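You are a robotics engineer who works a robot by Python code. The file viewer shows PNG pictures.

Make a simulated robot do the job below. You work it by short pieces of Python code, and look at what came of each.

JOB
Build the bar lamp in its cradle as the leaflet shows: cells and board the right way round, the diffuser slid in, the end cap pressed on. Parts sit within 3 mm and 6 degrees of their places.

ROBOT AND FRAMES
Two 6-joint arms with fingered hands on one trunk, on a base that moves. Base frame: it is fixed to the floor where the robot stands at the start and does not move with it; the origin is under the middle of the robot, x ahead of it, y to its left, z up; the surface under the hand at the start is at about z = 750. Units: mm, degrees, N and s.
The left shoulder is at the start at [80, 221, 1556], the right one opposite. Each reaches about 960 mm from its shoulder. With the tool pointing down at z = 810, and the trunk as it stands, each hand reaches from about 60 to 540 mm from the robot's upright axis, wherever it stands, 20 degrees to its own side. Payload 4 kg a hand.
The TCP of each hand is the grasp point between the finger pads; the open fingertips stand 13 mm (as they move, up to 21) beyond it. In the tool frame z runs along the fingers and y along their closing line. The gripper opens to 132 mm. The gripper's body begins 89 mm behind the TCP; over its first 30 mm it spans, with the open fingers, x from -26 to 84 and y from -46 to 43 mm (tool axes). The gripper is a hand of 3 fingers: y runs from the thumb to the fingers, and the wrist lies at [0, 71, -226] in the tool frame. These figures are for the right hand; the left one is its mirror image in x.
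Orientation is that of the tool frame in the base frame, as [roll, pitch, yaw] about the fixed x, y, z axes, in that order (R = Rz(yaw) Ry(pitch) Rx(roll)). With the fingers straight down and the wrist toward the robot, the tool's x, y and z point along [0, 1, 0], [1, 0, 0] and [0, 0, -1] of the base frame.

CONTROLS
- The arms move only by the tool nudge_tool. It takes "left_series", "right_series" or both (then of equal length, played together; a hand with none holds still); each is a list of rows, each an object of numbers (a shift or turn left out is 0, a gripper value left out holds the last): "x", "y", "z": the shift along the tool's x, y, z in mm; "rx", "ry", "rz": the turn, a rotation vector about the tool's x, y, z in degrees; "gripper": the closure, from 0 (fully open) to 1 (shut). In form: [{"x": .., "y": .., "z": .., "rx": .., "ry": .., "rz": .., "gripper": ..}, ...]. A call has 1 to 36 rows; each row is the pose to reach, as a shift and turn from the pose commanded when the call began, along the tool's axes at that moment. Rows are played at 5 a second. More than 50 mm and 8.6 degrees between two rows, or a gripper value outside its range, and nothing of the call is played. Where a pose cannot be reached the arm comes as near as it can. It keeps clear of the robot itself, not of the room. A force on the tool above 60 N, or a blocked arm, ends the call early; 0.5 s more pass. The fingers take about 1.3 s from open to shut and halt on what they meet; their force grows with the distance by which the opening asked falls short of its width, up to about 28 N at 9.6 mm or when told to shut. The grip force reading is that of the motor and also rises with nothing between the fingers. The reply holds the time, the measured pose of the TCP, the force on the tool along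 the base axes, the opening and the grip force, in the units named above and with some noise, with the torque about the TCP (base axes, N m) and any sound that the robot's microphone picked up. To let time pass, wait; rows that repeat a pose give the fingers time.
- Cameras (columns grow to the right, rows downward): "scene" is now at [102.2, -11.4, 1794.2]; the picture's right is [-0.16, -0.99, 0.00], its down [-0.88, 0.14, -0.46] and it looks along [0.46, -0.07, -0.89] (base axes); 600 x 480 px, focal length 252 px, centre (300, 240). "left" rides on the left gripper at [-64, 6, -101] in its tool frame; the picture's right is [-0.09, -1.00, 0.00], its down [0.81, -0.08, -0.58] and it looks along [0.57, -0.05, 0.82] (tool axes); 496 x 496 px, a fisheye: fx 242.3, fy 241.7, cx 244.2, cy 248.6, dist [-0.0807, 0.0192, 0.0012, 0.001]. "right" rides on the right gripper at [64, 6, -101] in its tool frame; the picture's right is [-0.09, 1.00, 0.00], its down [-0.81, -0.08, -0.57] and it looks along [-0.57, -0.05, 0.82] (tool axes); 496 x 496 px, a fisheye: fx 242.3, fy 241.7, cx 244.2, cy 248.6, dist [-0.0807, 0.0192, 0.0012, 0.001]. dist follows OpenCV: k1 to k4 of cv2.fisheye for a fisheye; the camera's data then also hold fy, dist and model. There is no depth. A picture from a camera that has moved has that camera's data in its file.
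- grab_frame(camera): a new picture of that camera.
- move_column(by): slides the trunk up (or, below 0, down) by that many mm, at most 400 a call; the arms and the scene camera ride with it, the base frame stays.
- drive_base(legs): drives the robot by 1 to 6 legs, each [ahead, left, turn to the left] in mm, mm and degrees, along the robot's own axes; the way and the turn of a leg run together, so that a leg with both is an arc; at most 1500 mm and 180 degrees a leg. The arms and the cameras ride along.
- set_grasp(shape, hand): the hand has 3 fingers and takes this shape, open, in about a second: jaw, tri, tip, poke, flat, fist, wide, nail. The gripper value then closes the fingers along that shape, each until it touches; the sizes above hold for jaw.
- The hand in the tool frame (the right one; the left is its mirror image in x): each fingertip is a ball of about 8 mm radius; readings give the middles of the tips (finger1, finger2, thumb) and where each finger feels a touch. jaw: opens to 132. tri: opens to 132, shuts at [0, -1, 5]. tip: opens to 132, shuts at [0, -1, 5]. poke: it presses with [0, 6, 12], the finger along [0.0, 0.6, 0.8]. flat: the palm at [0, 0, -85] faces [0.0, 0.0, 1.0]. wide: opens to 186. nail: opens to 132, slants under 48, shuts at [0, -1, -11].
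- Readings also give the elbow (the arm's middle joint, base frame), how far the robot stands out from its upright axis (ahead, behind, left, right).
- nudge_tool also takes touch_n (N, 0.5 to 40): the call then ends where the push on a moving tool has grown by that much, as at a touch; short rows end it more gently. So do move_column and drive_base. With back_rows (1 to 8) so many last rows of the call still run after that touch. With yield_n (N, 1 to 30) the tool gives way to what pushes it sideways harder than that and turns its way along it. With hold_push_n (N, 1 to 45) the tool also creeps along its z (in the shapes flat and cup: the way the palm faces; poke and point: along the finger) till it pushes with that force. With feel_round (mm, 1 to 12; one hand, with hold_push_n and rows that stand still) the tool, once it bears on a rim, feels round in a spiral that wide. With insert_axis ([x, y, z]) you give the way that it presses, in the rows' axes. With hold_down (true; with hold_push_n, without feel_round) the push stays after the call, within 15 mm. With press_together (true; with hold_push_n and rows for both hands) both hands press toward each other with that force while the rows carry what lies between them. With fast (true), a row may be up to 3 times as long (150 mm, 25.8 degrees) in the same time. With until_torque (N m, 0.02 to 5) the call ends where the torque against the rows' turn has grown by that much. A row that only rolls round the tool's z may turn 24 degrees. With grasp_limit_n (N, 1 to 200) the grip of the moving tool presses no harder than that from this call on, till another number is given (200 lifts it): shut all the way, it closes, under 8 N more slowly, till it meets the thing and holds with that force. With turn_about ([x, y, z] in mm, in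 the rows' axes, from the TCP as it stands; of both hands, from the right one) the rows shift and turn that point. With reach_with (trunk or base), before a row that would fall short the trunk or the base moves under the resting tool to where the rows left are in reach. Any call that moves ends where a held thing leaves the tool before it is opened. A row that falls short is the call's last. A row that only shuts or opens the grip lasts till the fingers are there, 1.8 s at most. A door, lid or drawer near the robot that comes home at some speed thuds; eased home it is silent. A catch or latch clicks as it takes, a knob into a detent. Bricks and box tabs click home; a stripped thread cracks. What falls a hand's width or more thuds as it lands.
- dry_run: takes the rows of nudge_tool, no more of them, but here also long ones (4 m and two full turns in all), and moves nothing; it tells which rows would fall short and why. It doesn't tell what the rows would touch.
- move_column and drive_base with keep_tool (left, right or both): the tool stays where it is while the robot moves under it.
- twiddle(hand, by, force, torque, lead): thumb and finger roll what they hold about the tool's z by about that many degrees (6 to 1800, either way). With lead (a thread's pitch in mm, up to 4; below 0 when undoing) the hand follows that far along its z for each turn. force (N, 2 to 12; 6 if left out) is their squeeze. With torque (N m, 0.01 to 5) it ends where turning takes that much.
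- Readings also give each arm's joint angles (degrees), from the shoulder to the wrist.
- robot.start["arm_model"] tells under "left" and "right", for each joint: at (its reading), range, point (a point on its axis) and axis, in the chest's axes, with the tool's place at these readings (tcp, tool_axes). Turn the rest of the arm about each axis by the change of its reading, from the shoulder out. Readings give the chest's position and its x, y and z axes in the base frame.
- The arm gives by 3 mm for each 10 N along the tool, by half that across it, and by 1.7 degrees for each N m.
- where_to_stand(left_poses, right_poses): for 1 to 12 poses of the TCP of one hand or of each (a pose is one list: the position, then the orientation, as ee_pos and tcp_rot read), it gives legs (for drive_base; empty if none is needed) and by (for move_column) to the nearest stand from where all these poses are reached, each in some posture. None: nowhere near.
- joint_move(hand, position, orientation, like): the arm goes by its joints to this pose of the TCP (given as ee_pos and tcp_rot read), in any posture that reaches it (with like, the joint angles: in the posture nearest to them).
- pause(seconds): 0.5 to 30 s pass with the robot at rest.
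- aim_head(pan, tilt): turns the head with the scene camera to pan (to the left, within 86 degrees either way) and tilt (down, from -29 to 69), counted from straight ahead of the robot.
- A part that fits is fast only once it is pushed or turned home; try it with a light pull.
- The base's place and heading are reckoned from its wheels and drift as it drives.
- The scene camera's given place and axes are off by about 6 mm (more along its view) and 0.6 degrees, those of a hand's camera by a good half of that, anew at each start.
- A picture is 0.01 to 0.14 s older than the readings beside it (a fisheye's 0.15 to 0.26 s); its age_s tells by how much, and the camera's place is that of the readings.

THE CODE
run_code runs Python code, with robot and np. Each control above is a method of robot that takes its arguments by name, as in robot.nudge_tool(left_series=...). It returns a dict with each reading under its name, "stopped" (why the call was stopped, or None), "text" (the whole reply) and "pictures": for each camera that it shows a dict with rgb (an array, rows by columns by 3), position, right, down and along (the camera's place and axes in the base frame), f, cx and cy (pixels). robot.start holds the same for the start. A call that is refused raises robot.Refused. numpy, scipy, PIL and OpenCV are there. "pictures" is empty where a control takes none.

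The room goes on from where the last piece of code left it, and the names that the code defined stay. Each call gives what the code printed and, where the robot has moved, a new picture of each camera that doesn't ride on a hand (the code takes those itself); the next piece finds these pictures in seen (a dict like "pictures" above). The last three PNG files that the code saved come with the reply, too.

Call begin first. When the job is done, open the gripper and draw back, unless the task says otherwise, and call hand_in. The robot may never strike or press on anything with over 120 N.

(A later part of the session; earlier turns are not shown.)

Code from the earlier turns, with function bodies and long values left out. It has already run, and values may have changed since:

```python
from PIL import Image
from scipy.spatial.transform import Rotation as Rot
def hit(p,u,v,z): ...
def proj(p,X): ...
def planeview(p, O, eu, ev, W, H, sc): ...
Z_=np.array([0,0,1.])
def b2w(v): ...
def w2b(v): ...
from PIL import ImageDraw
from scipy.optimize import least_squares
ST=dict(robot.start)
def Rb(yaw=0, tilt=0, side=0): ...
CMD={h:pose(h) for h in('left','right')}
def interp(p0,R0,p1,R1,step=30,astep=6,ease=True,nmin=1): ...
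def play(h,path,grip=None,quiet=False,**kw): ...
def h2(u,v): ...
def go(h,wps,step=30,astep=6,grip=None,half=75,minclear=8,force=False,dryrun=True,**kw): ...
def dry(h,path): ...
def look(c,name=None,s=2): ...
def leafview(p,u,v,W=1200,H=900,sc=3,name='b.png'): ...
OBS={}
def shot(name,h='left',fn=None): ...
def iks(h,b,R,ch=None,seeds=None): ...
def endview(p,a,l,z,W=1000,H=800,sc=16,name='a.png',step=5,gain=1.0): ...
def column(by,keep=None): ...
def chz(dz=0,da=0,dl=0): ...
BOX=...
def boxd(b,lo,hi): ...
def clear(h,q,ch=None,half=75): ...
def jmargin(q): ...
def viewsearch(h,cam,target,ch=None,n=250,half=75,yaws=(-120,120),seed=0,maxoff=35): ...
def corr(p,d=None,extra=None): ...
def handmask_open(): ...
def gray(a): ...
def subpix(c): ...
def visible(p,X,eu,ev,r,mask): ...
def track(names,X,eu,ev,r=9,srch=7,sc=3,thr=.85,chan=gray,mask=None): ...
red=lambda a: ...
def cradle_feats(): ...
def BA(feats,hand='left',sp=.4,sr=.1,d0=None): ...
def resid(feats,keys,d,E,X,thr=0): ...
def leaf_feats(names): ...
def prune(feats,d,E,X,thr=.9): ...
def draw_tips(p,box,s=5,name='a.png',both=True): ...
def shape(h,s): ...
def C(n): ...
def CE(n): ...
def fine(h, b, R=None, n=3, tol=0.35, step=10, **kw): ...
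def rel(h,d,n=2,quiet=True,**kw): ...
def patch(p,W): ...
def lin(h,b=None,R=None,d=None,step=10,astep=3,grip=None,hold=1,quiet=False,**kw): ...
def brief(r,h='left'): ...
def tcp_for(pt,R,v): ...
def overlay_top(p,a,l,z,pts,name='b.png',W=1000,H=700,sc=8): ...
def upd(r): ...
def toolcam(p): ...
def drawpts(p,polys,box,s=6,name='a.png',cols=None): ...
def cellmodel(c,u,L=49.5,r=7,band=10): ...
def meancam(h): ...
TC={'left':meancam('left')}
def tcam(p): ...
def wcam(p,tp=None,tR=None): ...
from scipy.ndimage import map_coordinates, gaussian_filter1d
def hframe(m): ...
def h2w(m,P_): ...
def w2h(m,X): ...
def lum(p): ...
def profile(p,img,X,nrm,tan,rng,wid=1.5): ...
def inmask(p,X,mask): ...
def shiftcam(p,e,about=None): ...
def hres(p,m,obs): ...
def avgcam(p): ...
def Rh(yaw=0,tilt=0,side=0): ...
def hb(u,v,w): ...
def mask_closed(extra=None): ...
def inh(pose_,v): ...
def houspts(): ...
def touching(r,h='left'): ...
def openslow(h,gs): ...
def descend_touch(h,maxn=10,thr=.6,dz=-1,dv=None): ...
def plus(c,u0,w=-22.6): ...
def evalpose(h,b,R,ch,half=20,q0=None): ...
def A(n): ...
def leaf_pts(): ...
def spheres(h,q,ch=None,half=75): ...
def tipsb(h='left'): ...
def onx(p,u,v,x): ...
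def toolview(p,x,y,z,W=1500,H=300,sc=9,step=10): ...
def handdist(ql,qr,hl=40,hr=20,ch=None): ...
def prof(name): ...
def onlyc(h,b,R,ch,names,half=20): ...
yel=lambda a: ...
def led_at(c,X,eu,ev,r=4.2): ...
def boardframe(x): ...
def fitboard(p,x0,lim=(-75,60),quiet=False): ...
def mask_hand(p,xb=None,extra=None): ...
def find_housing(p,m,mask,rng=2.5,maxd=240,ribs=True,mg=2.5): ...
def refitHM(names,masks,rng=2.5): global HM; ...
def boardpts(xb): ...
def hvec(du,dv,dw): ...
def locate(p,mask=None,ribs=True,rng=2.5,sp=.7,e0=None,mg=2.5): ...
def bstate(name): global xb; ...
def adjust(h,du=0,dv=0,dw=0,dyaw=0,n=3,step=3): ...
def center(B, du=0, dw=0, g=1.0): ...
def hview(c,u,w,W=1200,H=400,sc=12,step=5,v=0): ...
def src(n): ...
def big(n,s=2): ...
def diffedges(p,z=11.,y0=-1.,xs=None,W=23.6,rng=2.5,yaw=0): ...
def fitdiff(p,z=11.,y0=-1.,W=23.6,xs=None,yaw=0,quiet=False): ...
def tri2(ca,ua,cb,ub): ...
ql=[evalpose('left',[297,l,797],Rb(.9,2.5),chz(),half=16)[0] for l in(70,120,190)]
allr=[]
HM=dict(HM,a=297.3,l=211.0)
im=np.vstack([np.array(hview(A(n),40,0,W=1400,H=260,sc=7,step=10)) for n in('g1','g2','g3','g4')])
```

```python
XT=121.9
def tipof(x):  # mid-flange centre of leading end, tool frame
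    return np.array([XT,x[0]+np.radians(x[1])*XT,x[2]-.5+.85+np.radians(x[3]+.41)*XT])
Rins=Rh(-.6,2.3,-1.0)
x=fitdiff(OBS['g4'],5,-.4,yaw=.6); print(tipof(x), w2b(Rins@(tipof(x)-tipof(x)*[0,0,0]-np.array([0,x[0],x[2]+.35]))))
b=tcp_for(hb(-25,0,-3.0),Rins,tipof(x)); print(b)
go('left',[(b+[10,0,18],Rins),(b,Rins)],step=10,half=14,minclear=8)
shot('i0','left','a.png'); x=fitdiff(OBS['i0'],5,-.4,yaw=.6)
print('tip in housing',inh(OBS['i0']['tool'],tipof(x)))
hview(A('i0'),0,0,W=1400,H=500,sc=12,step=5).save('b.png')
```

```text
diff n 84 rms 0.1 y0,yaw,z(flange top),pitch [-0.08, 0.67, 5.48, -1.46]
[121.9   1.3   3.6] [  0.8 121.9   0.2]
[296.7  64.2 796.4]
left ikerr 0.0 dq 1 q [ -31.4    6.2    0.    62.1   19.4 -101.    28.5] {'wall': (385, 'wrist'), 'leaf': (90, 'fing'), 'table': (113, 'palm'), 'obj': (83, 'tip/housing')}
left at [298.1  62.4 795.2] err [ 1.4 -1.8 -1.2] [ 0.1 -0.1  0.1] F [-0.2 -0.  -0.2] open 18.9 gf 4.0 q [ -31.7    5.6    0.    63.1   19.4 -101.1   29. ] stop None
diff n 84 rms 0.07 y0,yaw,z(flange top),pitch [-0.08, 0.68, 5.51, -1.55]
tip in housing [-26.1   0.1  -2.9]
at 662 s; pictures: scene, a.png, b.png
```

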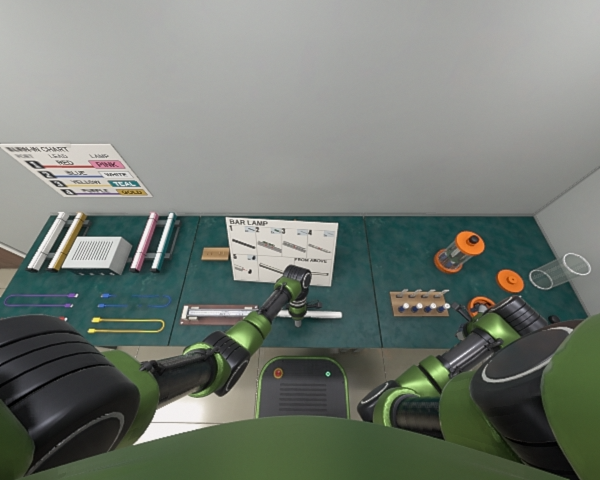

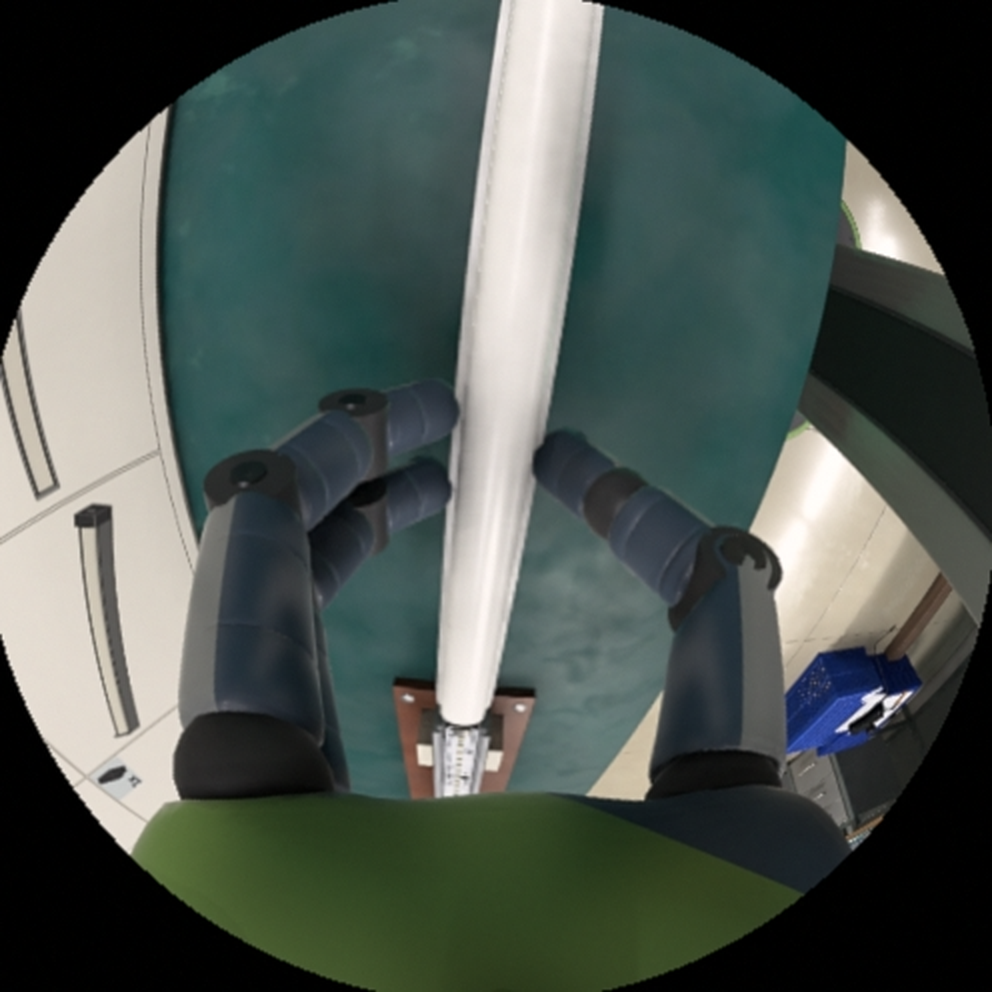

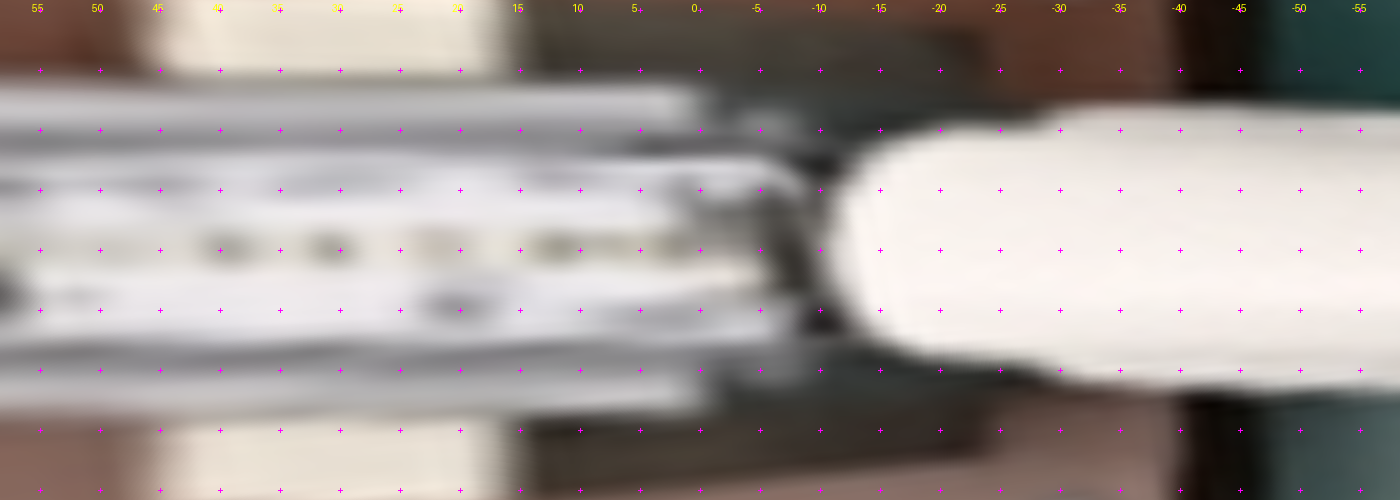

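```python
XS=np.r_[np.arange(-110,-24,4.),np.arange(28,112,3.)]
def mouthfit(p,quiet=False,us=np.r_[np.arange(3,14,2.),np.arange(50,76,4.)]):
    c0=avgcam(p); img=lum(p); O,u,v=hframe(HM); e=np.zeros(6)
    for it in range(2):
        c=shiftcam(c0,e); ob=[]
        for uu in us:
            for sg in(1,-1):
                X=h2w(HM,[uu,sg*HM['hw'],0])
                if proj(c,X)[1]>388: continue
                s,I=profile(c,img,X,v*sg,u,2.8,1.2); g=-gaussian_filter1d(I,3,order=1)[10:-10]; i=np.argmax(g)
                if 0<i<len(g)-1 and g[i]>1.5: ob.append(('e',uu,sg,proj(c,X+v*sg*s[10+i])))
        for sg in(1,-1):
            X=h2w(HM,[0,sg*12.2,0]); s,I=profile(c,img,X,u,v,5,.6); g=gaussian_filter1d(I,6,order=1)[15:-15]; i=np.argmax(g)
            if 0<i<len(g)-1: ob.append(('f',0,sg,proj(c,X+u*s[15+i])))
        def f(e):
            c=shiftcam(c0,e); r=[]
            for o in ob:
                H=w2h(HM,hit(c,*o[3],HM['z'])); r.append((H[1]-o[2]*HM['hw'])/.25 if o[0]=='e' else (H[0]+.1)/.35)
            return np.r_[r,e/[.7,.7,.6,.1,.1,.15]]
        s_=least_squares(f,e,loss='soft_l1'); e=s_.x
    c=shiftcam(c0,e); t=TC[p['hand']]
    Rw=np.stack([c['right'],c['down'],c['along']],1)@np.stack([t['right'],t['down'],t['along']],1).T
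    U,_,Vt=np.linalg.svd(Rw); Rw=U@Vt; tp=c['position']-Rw@t['position']; p['vis']=(tp,Rw); p['viscam']=c
    if not quiet: print('mouth n',len(ob),'rms',np.sqrt(np.mean(s_.fun**2)).round(2),'e',e.round(2).tolist())
    return tp,Rw
def meas(n,take=True,xs=XS):
    if take: shot(n)
    p=OBS[n]; x=fitdiff(p,5,-.2,yaw=.6,xs=xs); pv=mouthfit(p); t=tipof(x)
    T=inh(pv,t); G=inh(pv,[0,x[0],x[2]+.35]); 
    print(n,'tip',T.round(2).tolist(),'grip',G.round(2).tolist(),'yaw,pitch',np.degrees((T-G)[1:]/XT).round(2).tolist(),'| by reading',inh(p['tool'],t).round(1).tolist())
    return T,G
T,G=meas('i0',False)
adjust('left',du=-8-T[0],dv=-T[1],dw=-3-T[2],step=4)
T,G=meas('i1')
hview(OBS['i1']['viscam'],0,0,W=1400,H=500,sc=12,step=5).save('b.png')
```

```text
diff n 100 rms 0.1 y0,yaw,z(flange top),pitch [-0.07, 0.68, 5.43, -1.63]
mouth n 20 rms 0.5 e [0.01, 0.11, -0.03, -0.01, 0.01, 0.04]
i0 tip [-26.27, 0.4, -2.9] grip [-148.18, -2.13, -3.64] yaw,pitch [1.19, 0.35] | by reading [-26.1, 0.1, -2.6]
diff n 100 rms 0.09 y0,yaw,z(flange top),pitch [-0.07, 0.69, 5.39, -1.66]
mouth n 27 rms 0.7 e [-0.46, 1.4, -0.25, -0.0, 0.03, -0.13]
i1 tip [-6.51, -0.57, -4.14] grip [-128.41, -3.43, -4.89] yaw,pitch [1.34, 0.35] | by reading [-7.9, 0.2, -4.8]
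at 665 s; pictures: scene, b.png
```

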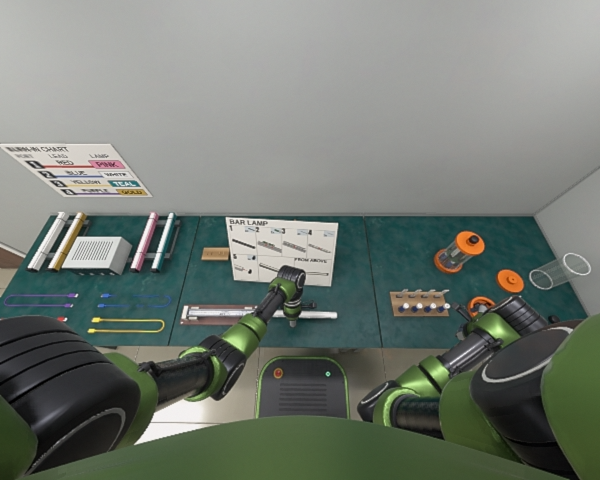

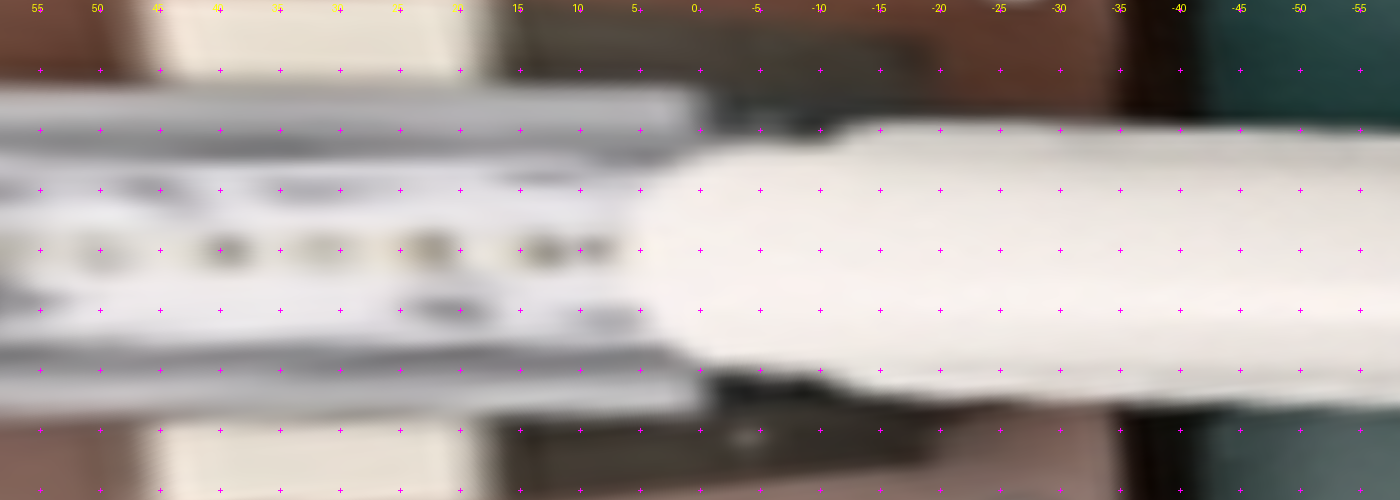

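```python
def correct(T,G,u=None,w=-3.0,yawfix=True,step=2):
    yaw=np.degrees((T-G)[1]/XT) if yawfix else 0.
    dv=-T[1]+np.radians(yaw)*XT
    return adjust('left',du=0 if u is None else u-T[0],dv=dv,dw=0 if w is None else w-T[2],dyaw=yaw,step=step)
correct(T,G,w=T[2]+.4)
T,G=meas('i2')
if abs(T[1])>.35:
    correct(T,G,w=None,yawfix=False); T,G=meas('i3'); n='i3'
else: n='i2'
hview(OBS[n]['viscam'],0,0,W=1400,H=500,sc=12,step=5).save('b.png')
```

```text
diff n 100 rms 0.09 y0,yaw,z(flange top),pitch [-0.07, 0.69, 5.39, -1.66]
mouth n 28 rms 0.64 e [-0.52, 0.35, -0.65, -0.04, 0.01, -0.05]
i2 tip [-6.76, 0.58, -3.24] grip [-128.7, -0.05, -4.09] yaw,pitch [0.3, 0.4] | by reading [-6.5, 0.7, -2.2]
diff n 100 rms 0.09 y0,yaw,z(flange top),pitch [-0.24, 0.74, 5.89, -2.57]
mouth n 28 rms 0.63 e [-0.42, 0.79, -0.95, -0.05, 0.01, -0.04]
i3 tip [-6.32, 0.54, -2.13] grip [-128.28, -0.11, -4.91] yaw,pitch [0.3, 1.31] | by reading [-6.5, 0.6, -0.8]
at 667 s; pictures: scene, b.png
```

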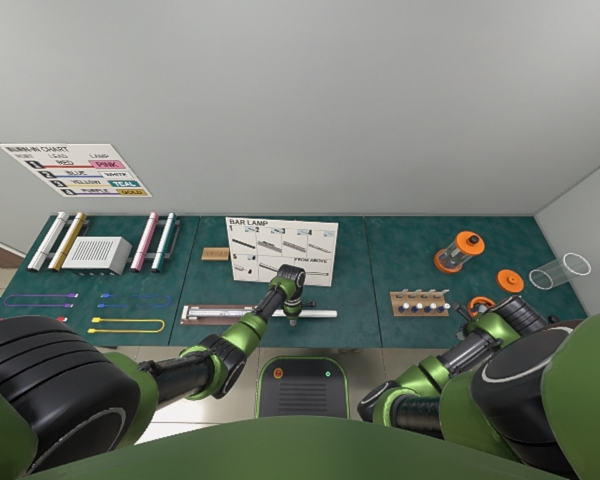

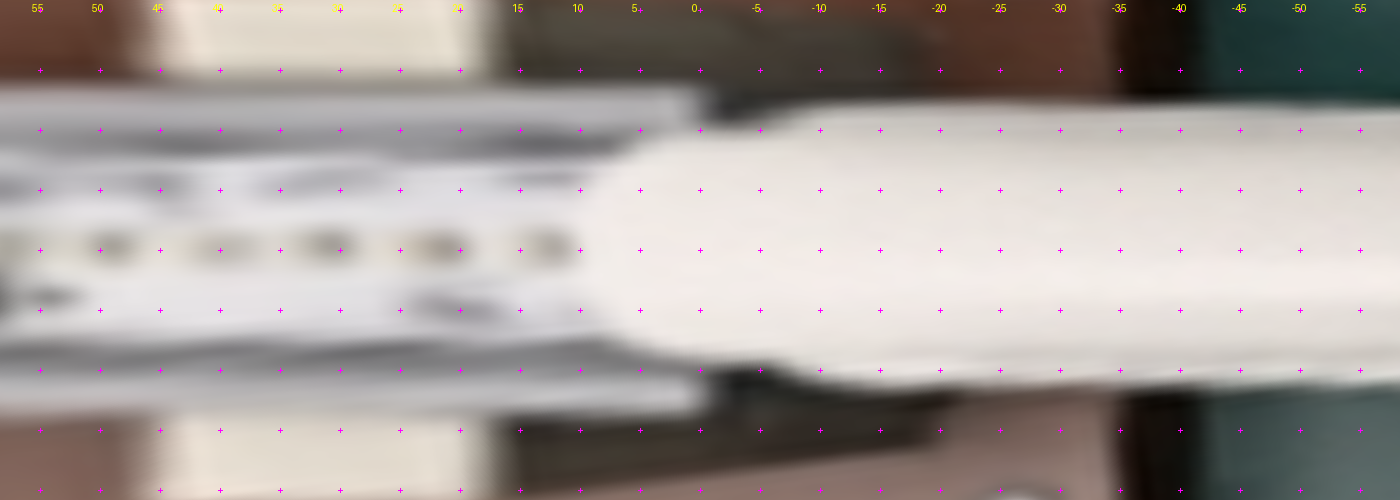

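```python
k=4
for i in range(3):
    r=adjust('left',du=1.3,dv=-T[1]*.9,dw=(-3-T[2])*.9,step=3)
    T,G=meas('i%d'%k); print('   F',w2b(ST['left_mean force'])); k+=1
    if T[0]>-2.6: break
hview(OBS['i%d'%(k-1)]['viscam'],0,0,W=1400,H=500,sc=12,step=5).save('b.png')
```

```text
diff n 100 rms 0.09 y0,yaw,z(flange top),pitch [-0.24, 0.74, 5.9, -2.55]
mouth n 28 rms 0.59 e [-0.51, 1.45, 0.08, 0.02, 0.02, 0.01]
i4 tip [-4.9, -0.6, -2.55] grip [-126.86, -1.02, -5.38] yaw,pitch [0.2, 1.33] | by reading [-6.2, 0.0, -3.3]
   F [0.2 0.3 0. ]
diff n 100 rms 0.09 y0,yaw,z(flange top),pitch [-0.24, 0.74, 5.86, -2.58]
mouth n 28 rms 0.78 e [-0.39, 1.55, -0.69, -0.05, 0.01, 0.03]
i5 tip [-5.04, 0.18, -1.84] grip [-127.0, -0.09, -4.66] yaw,pitch [0.12, 1.32] | by reading [-6.7, 0.5, -1.5]
   F [-0.1  0.4  0. ]
diff n 100 rms 0.09 y0,yaw,z(flange top),pitch [-0.23, 0.74, 5.89, -2.57]
mouth n 27 rms 0.82 e [-0.74, 2.28, -0.56, -0.03, 0.02, 0.05]
i6 tip [-1.91, -0.26, -4.38] grip [-123.87, -0.68, -7.2] yaw,pitch [0.2, 1.32] | by reading [-4.2, 0.6, -3.4]
   F [-0.1  0.2 -0.5]
at 671 s; pictures: scene, b.png
```

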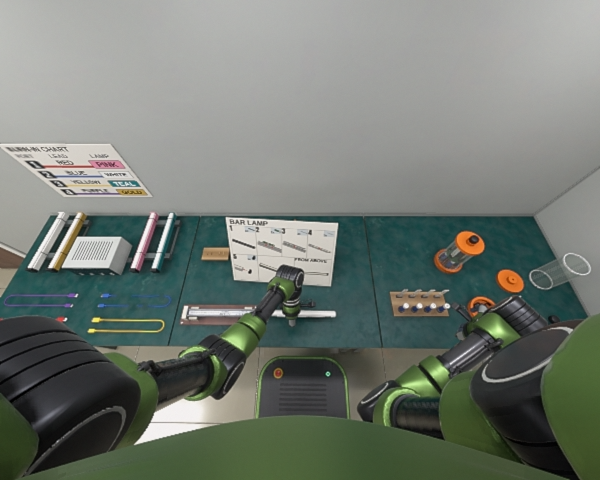

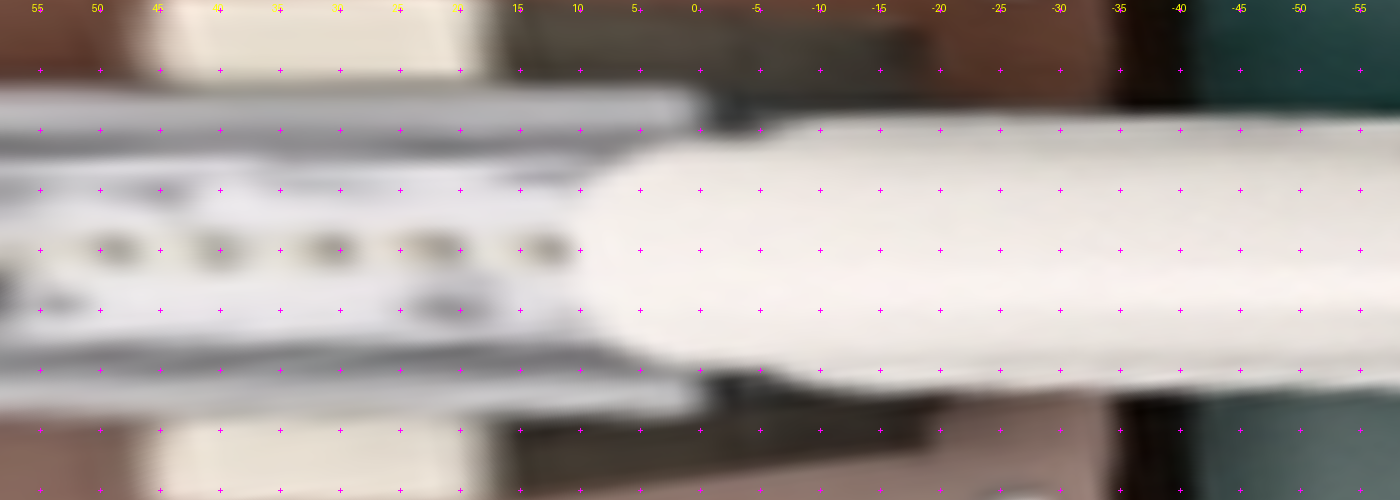

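```python
def advance(du,dv=0,dw=0,step=1.,touch=2.0):
    p0,R0=CMD['left']; n=int(np.ceil(abs(du)/step)); path=[]
    for i in range(1,n+1):
        f=min(1,i/2); path.append((p0+b2w(hvec(du*i/n,dv*f,dw*f)),R0))
    r=play('left',path+[path[-1]]*2,quiet=True,touch_n=touch); brief(r); return r
print(w2h(HM,CMD['left'][0]))
r=advance(7,dv=.15,dw=.6)
T,G=meas('i7'); print('   F',w2b(ST['left_mean force']),ST['left_touch'])
hview(OBS['i7']['viscam'],0,0,W=1400,H=500,sc=12,step=5).save('b.png')
```

```text
[-124.6   -0.5    0.7]
STOPPED stopped in row 8 (left hand): the force on the tool changed by as much as was asked; the commanded pose now lies on the row's line, as far along as the tool got
[300.2  90.1 797.2] F [-0.1 -2.6 -0.3] T [-0.01, -0.06, 0.02] {'opening': 17.6, 'grip_force': 4.1, 'fingertips': [[-11.5, 17.9, 6.6], [11.7, 18.2, 4.5], [0.3, -18.9, 4.1]], 'touch': [[-10.8, 10.8, 5.7], [12.2, 11.9, 5.7], [-0.5, -11.6, 5.2]]} {"left joints allow a turn about the tool's z of": [200.0, -130.0], 'stopped in row 8 (left hand)': "the force on the tool changed by as much as was asked; the commanded pose now lies on the row's line, as far along as the tool got"} stopped in row 8 (left hand): the force on the tool changed by as much as was asked; the commanded pose now lies on the row's line, as far along as the tool got
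diff n 100 rms 0.09 y0,yaw,z(flange top),pitch [-0.2, 0.63, 5.87, -2.25]
mouth n 28 rms 0.8 e [-1.29, 0.88, -1.32, -0.04, 0.02, -0.04]
i7 tip [1.94, 0.26, -3.02] grip [-120.01, 0.08, -4.87] yaw,pitch [0.08, 0.87] | by reading [0.9, 1.1, -1.0]
   F [ 0.2 -1.8 -0.1] [[-10.6, 10.9, 6.2], [11.9, 12.3, 5.5], [0.3, -11.9, 5.1]]
at 674 s; pictures: scene, b.png
```

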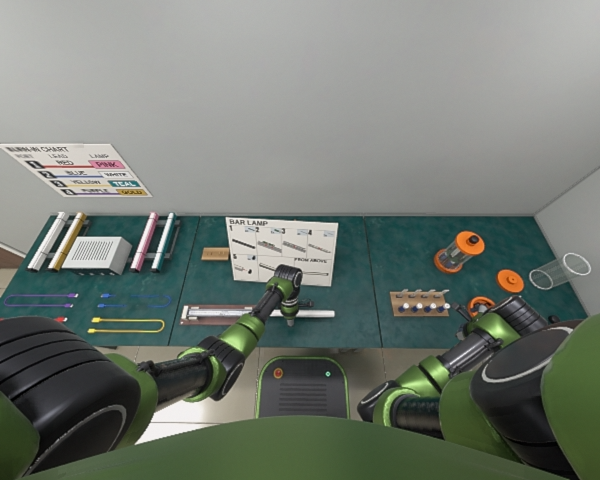

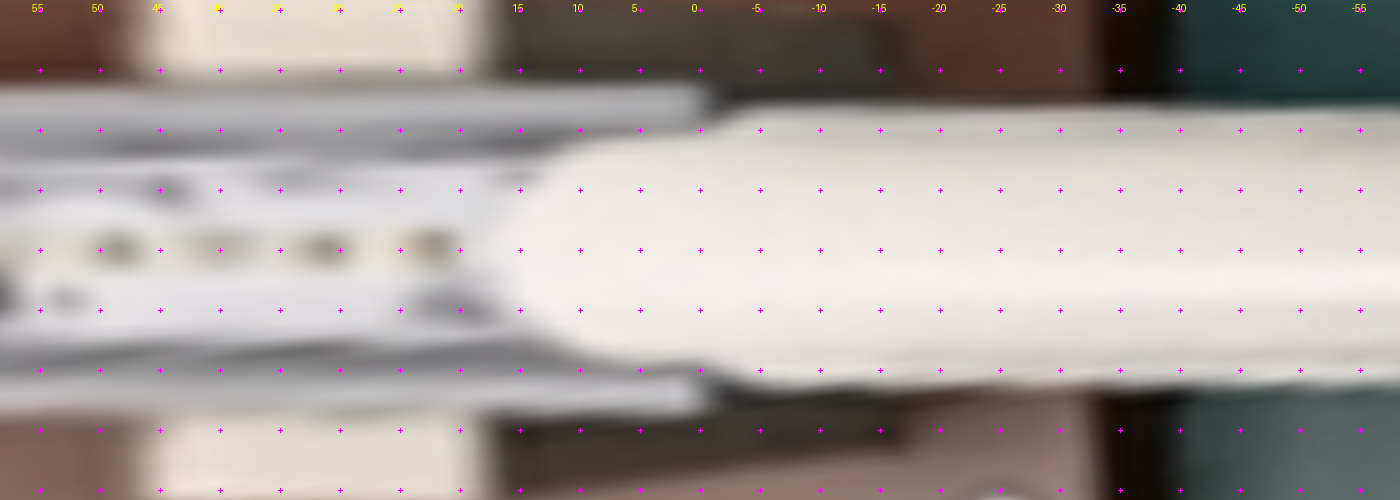

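```python
rows=[]
for n in ('d18','d20','d22','d23','g0','g1','i0','i6','i7'):
    p=OBS[n]; x=fitdiff(p,5,-.2,yaw=.6,xs=XS,quiet=True); c=tcam(p)
    zt=x[2]-.5+np.radians(x[3]+.41)*XT; yt=x[0]+np.radians(x[1])*XT
    img=lum(p); s,I=profile(c,img,np.array([XT,yt,zt-9.8]),np.array([1.,0,0]),np.array([0,1.,0]),7,1.5); g=-gaussian_filter1d(I,5,order=1); i=np.argmax(g[10:-10])+10
    print(n,x.round(2).tolist(),'crown x',round(XT+s[i],2))
    im=Image.fromarray(planeview(c,np.array([XT,yt,zt]),np.array([-1,0,0.]),np.array([0,-1,0.]),500,300,10)); d=ImageDraw.Draw(im)
    for sg in(1,-1): d.line([(250,150+sg*96),(250,150+sg*108),(295,150+sg*118),(500,150+sg*118)],fill=(255,0,0))
    d.text((5,5),n,fill=(255,255,0)); rows.append(np.array(im))
Image.fromarray(np.vstack([np.hstack(rows[i:i+3]) for i in(0,3,6)])).save('a.png')
```

```text
d18 [-0.4, -0.04, 5.25, -0.41] crown x 122.3
d20 [-0.35, 0.61, 5.25, -1.13] crown x 122.4
d22 [-0.86, 0.45, 5.81, -2.48] crown x 123.0
d23 [-0.34, 1.3, 5.55, -0.27] crown x 123.6
g0 [-0.06, 0.07, 5.29, -2.37] crown x 122.4
g1 [-0.06, 0.04, 5.3, -2.32] crown x 122.6
i0 [-0.07, 0.68, 5.43, -1.63] crown x 123.3
i6 [-0.23, 0.74, 5.89, -2.57] crown x 122.6
i7 [-0.2, 0.63, 5.87, -2.25] crown x 125.7
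at 674 s; pictures: a.png
```

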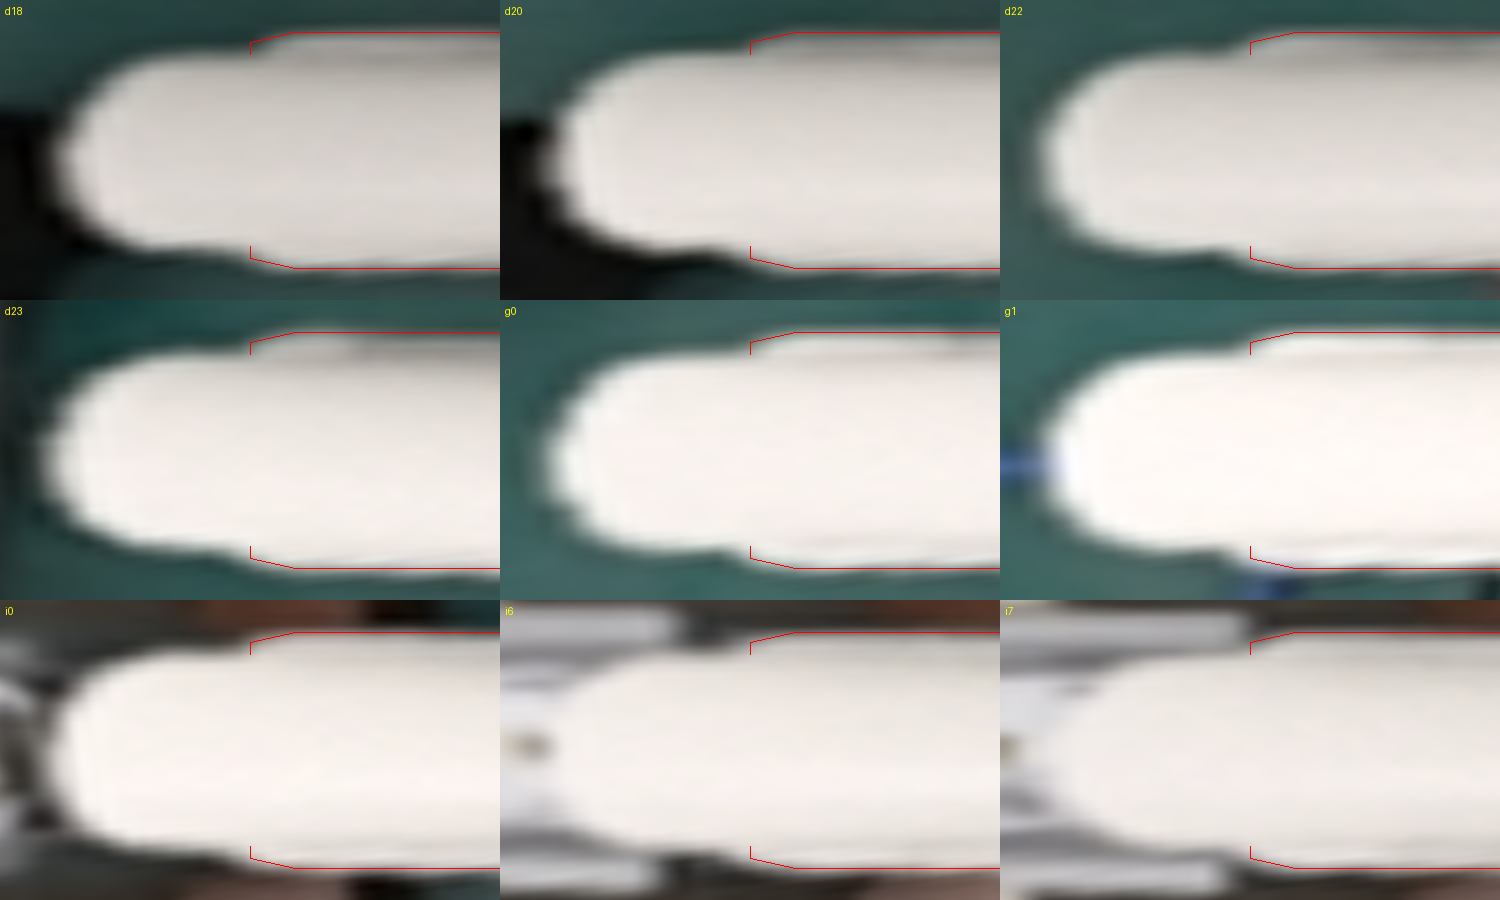

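```python
print(w2h(HM,CMD['left'][0]))
adjust('left',du=-4,step=2); 
adjust('left',du=1,dw=-1.0,dv=-.2,step=2)
T,G=meas('i8'); print('   F',w2b(ST['left_mean force']),'s',T[0]+1.78*T[2]); print(w2h(HM,CMD['left'][0]))
hview(OBS['i8']['viscam'],0,0,W=1400,H=500,sc=12,step=5).save('b.png')
```

```text
[-121.     1.     3.4]
diff n 100 rms 0.1 y0,yaw,z(flange top),pitch [-0.24, 0.73, 5.97, -2.81]
mouth n 28 rms 0.69 e [-0.09, 1.93, -0.43, -0.01, 0.01, -0.06]
i8 tip [0.17, 0.61, -3.67] grip [-121.8, 0.21, -6.83] yaw,pitch [0.19, 1.49] | by reading [-1.0, 1.5, -2.9]
   F [ 0.   0.  -0.5] s -6.360383716032473
[-124.     0.8    2.4]
at 676 s; pictures: scene, b.png
```

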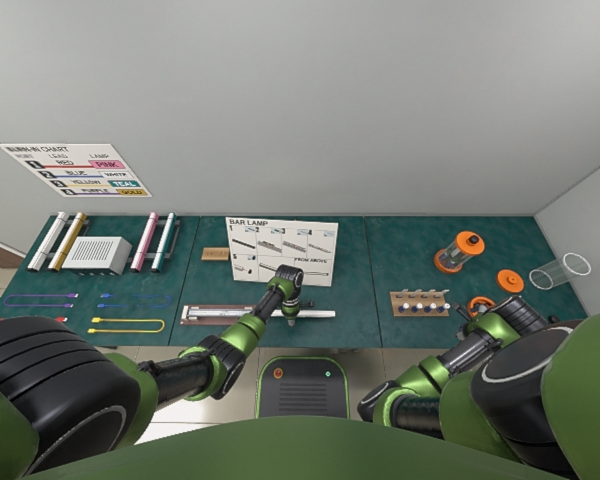

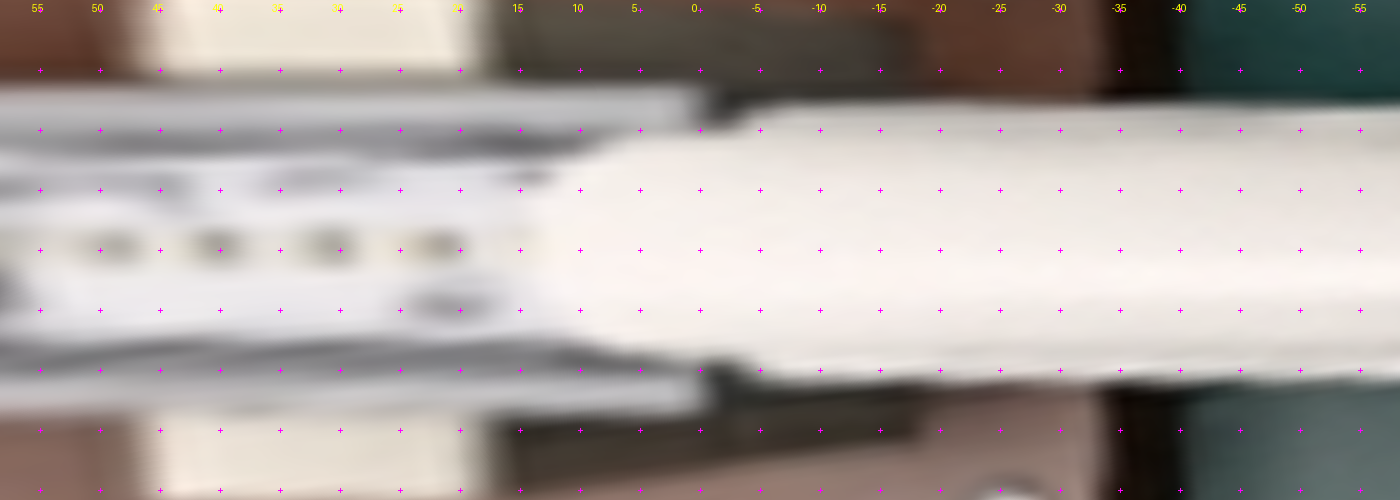

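```python
def rot_about_tip(dpitch=0,dyaw=0,du=0,dv=0,dw=0,xt=XT,n=3):
    p0,R0=CMD['left']; O,u,v=hframe(HM); piv=p0+R0@np.array([xt,1.3,1.5])
    ax=np.cross(u,Z_)   # rotation about ax by + lifts the tip
    Rr=Rot.from_rotvec(np.radians(dpitch)*ax).as_matrix()@Rot.from_euler('z',dyaw,degrees=True).as_matrix()
    p1=piv+Rr@(p0-piv)+b2w(hvec(du,dv,dw)); path=interp(p0,R0,p1,Rr@R0,2,.6,True)
    return play('left',path+[path[-1]]*(n-1),quiet=True)
adjust('left',du=-1.5,step=2)
rot_about_tip(dpitch=-1.2,dv=-.6,dw=-1.0,du=.5)
T,G=meas('i9'); print('   F',w2b(ST['left_mean force']),'s',T[0]+1.78*T[2]); print(w2h(HM,CMD['left'][0]))
hview(OBS['i9']['viscam'],0,0,W=1400,H=500,sc=12,step=5).save('b.png')
```

```text
diff n 100 rms 0.09 y0,yaw,z(flange top),pitch [-0.01, 0.65, 5.76, -2.39]
mouth n 27 rms 0.72 e [0.01, 0.68, -0.81, -0.06, 0.0, 0.07]
i9 tip [-1.52, 0.38, -4.36] grip [-123.5, 0.22, -4.61] yaw,pitch [0.07, 0.12] | by reading [-2.5, 0.5, -3.0]
   F [-0.1  0.3  0.3] s -9.279142326496604
[-124.9    0.2    4. ]
at 679 s; pictures: scene, b.png
```

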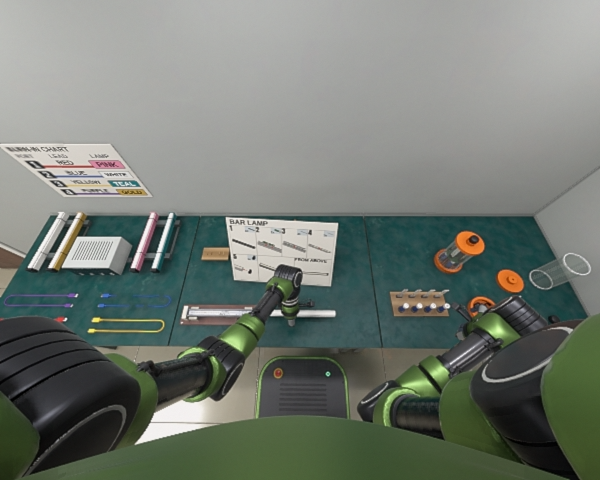

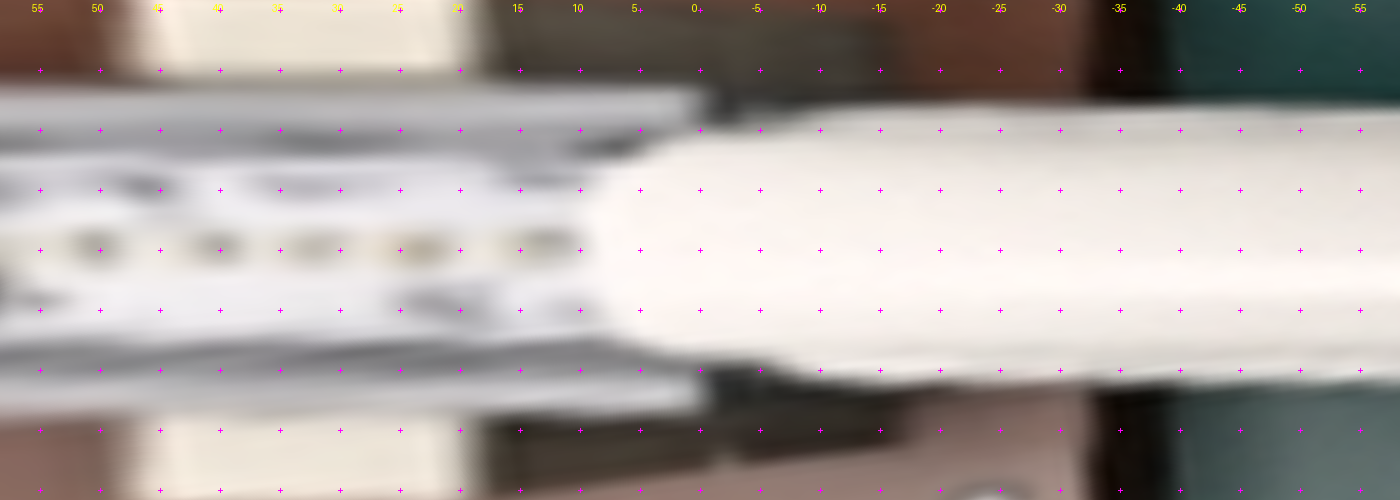

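```python
r=advance(9,dv=-.35,dw=0,touch=2.2)
T,G=meas('i10'); print('   F',w2b(ST['left_mean force']),'s',T[0]+1.78*T[2])
hview(OBS['i10']['viscam'],0,0,W=1400,H=500,sc=12,step=5).save('b.png')
```

```text
[298.1  96.4 794.5] F [-0.1 -0.8 -0.1] T [0.0, 0.0, -0.01] {'mean force': [-0.02, -0.08, 0.41], 'opening': 17.6, 'grip_force': 4.4, 'fingertips': [[-12.5, 17.5, 5.7], [11.8, 17.1, 6.1], [0.1, -18.2, 3.6]], 'touch': [[-11.9, 11.1, 5.9], [11.8, 12.4, 5.6], [0.0, -10.9, 5.3]]} {"left joints allow a turn about the tool's z of": [200.0, -130.0]} None
diff n 100 rms 0.1 y0,yaw,z(flange top),pitch [-0.0, 0.66, 5.81, -2.3]
mouth n 28 rms 0.47 e [-0.3, 0.61, -0.15, 0.0, 0.01, 0.03]
i10 tip [7.33, -0.42, -5.15] grip [-114.65, -0.66, -5.24] yaw,pitch [0.11, 0.04] | by reading [7.3, -0.0, -5.0]
   F [ 0.4 -0.3 -0.1] s -1.8362343664671812
at 682 s; pictures: scene, b.png
```

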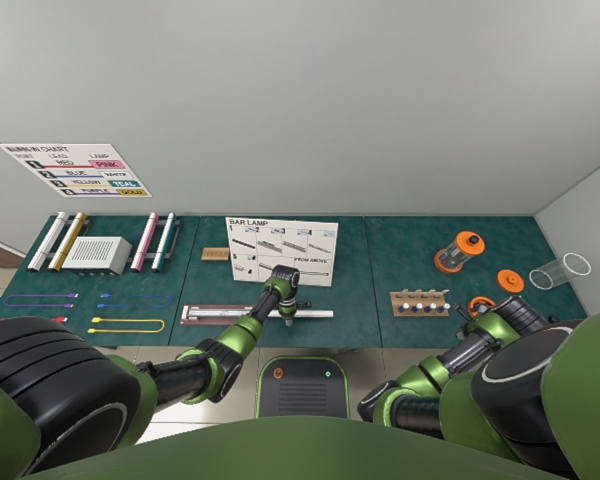

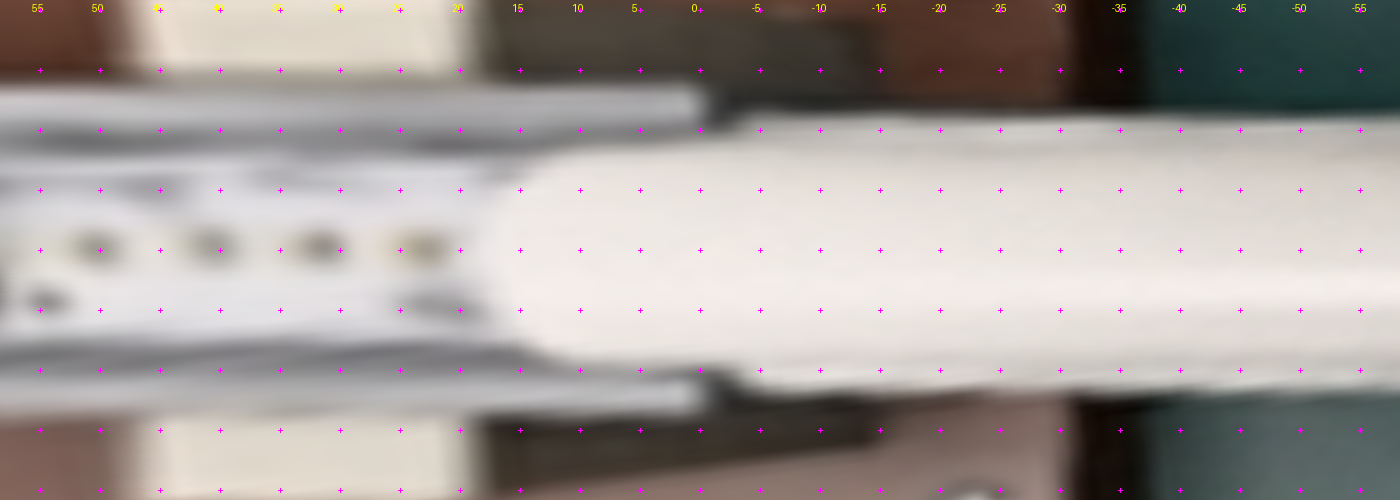

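```python
r=advance(12,dv=.35,dw=.2,step=1.5,touch=2.5)
T,G=meas('i11',xs=XS[XS<98]); print('   F',w2b(ST['left_mean force']))
if not r['stopped']:
    r=advance(20,dv=-G[1]*.7,dw=0,step=2,touch=2.5)
    T,G=meas('i12',xs=XS[XS<78]); print('   F',w2b(ST['left_mean force'])); n='i12'
else: n='i11'
hview(OBS[n]['viscam'],10,0,W=1400,H=500,sc=10,step=5).save('b.png'); big(n).save('a.png')
```

```text
[298.8 107.  795.8] F [ 0.2 -0.4 -0.4] T [-0.03, 0.0, 0.04] {'mean force': [0.05, 0.19, -0.23], 'opening': 17.6, 'grip_force': 4.2, 'fingertips': [[-12.5, 17.5, 5.7], [11.8, 17.1, 6.1], [0.1, -18.2, 3.6]], 'touch': [[-11.7, 11.1, 6.1], [11.7, 11.7, 4.9], [0.0, -10.6, 4.7]]} {"left joints allow a turn about the tool's z of": [200.0, -140.0]} None
diff n 92 rms 0.08 y0,yaw,z(flange top),pitch [0.01, 0.56, 5.78, -2.39]
mouth n 28 rms 0.5 e [0.27, 0.61, -0.05, -0.01, -0.01, 0.08]
i11 tip [18.74, 0.57, -4.18] grip [-103.23, 0.63, -4.52] yaw,pitch [-0.03, 0.16] | by reading [17.7, 0.3, -3.8]
   F [-0.2  0.2 -0.4]
[298.7 127.6 795.3] F [-0.2  0.3  0.1] T [0.04, 0.01, 0.02] {'mean force': [-0.13, 0.33, -0.58], 'opening': 17.6, 'grip_force': 4.3, 'fingertips': [[-12.5, 17.5, 5.7], [11.8, 17.1, 6.1], [0.1, -18.2, 3.6]], 'touch': [[-10.8, 11.0, 6.5], [12.2, 12.9, 5.1], [-0.1, -10.8, 4.2]]} {"left joints allow a turn about the tool's z of": [190.0, -140.0]} None
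diff n 78 rms 0.09 y0,yaw,z(flange top),pitch [0.01, 0.75, 5.98, -2.35]
mouth n 28 rms 0.77 e [-0.27, 0.37, -0.57, -0.03, 0.0, 0.11]
i12 tip [39.6, -0.41, -5.3] grip [-82.38, -0.69, -5.52] yaw,pitch [0.13, 0.11] | by reading [39.5, -0.9, -4.5]
   F [-0.1 -0.  -0. ]
at 688 s; pictures: scene, b.png, a.png
```

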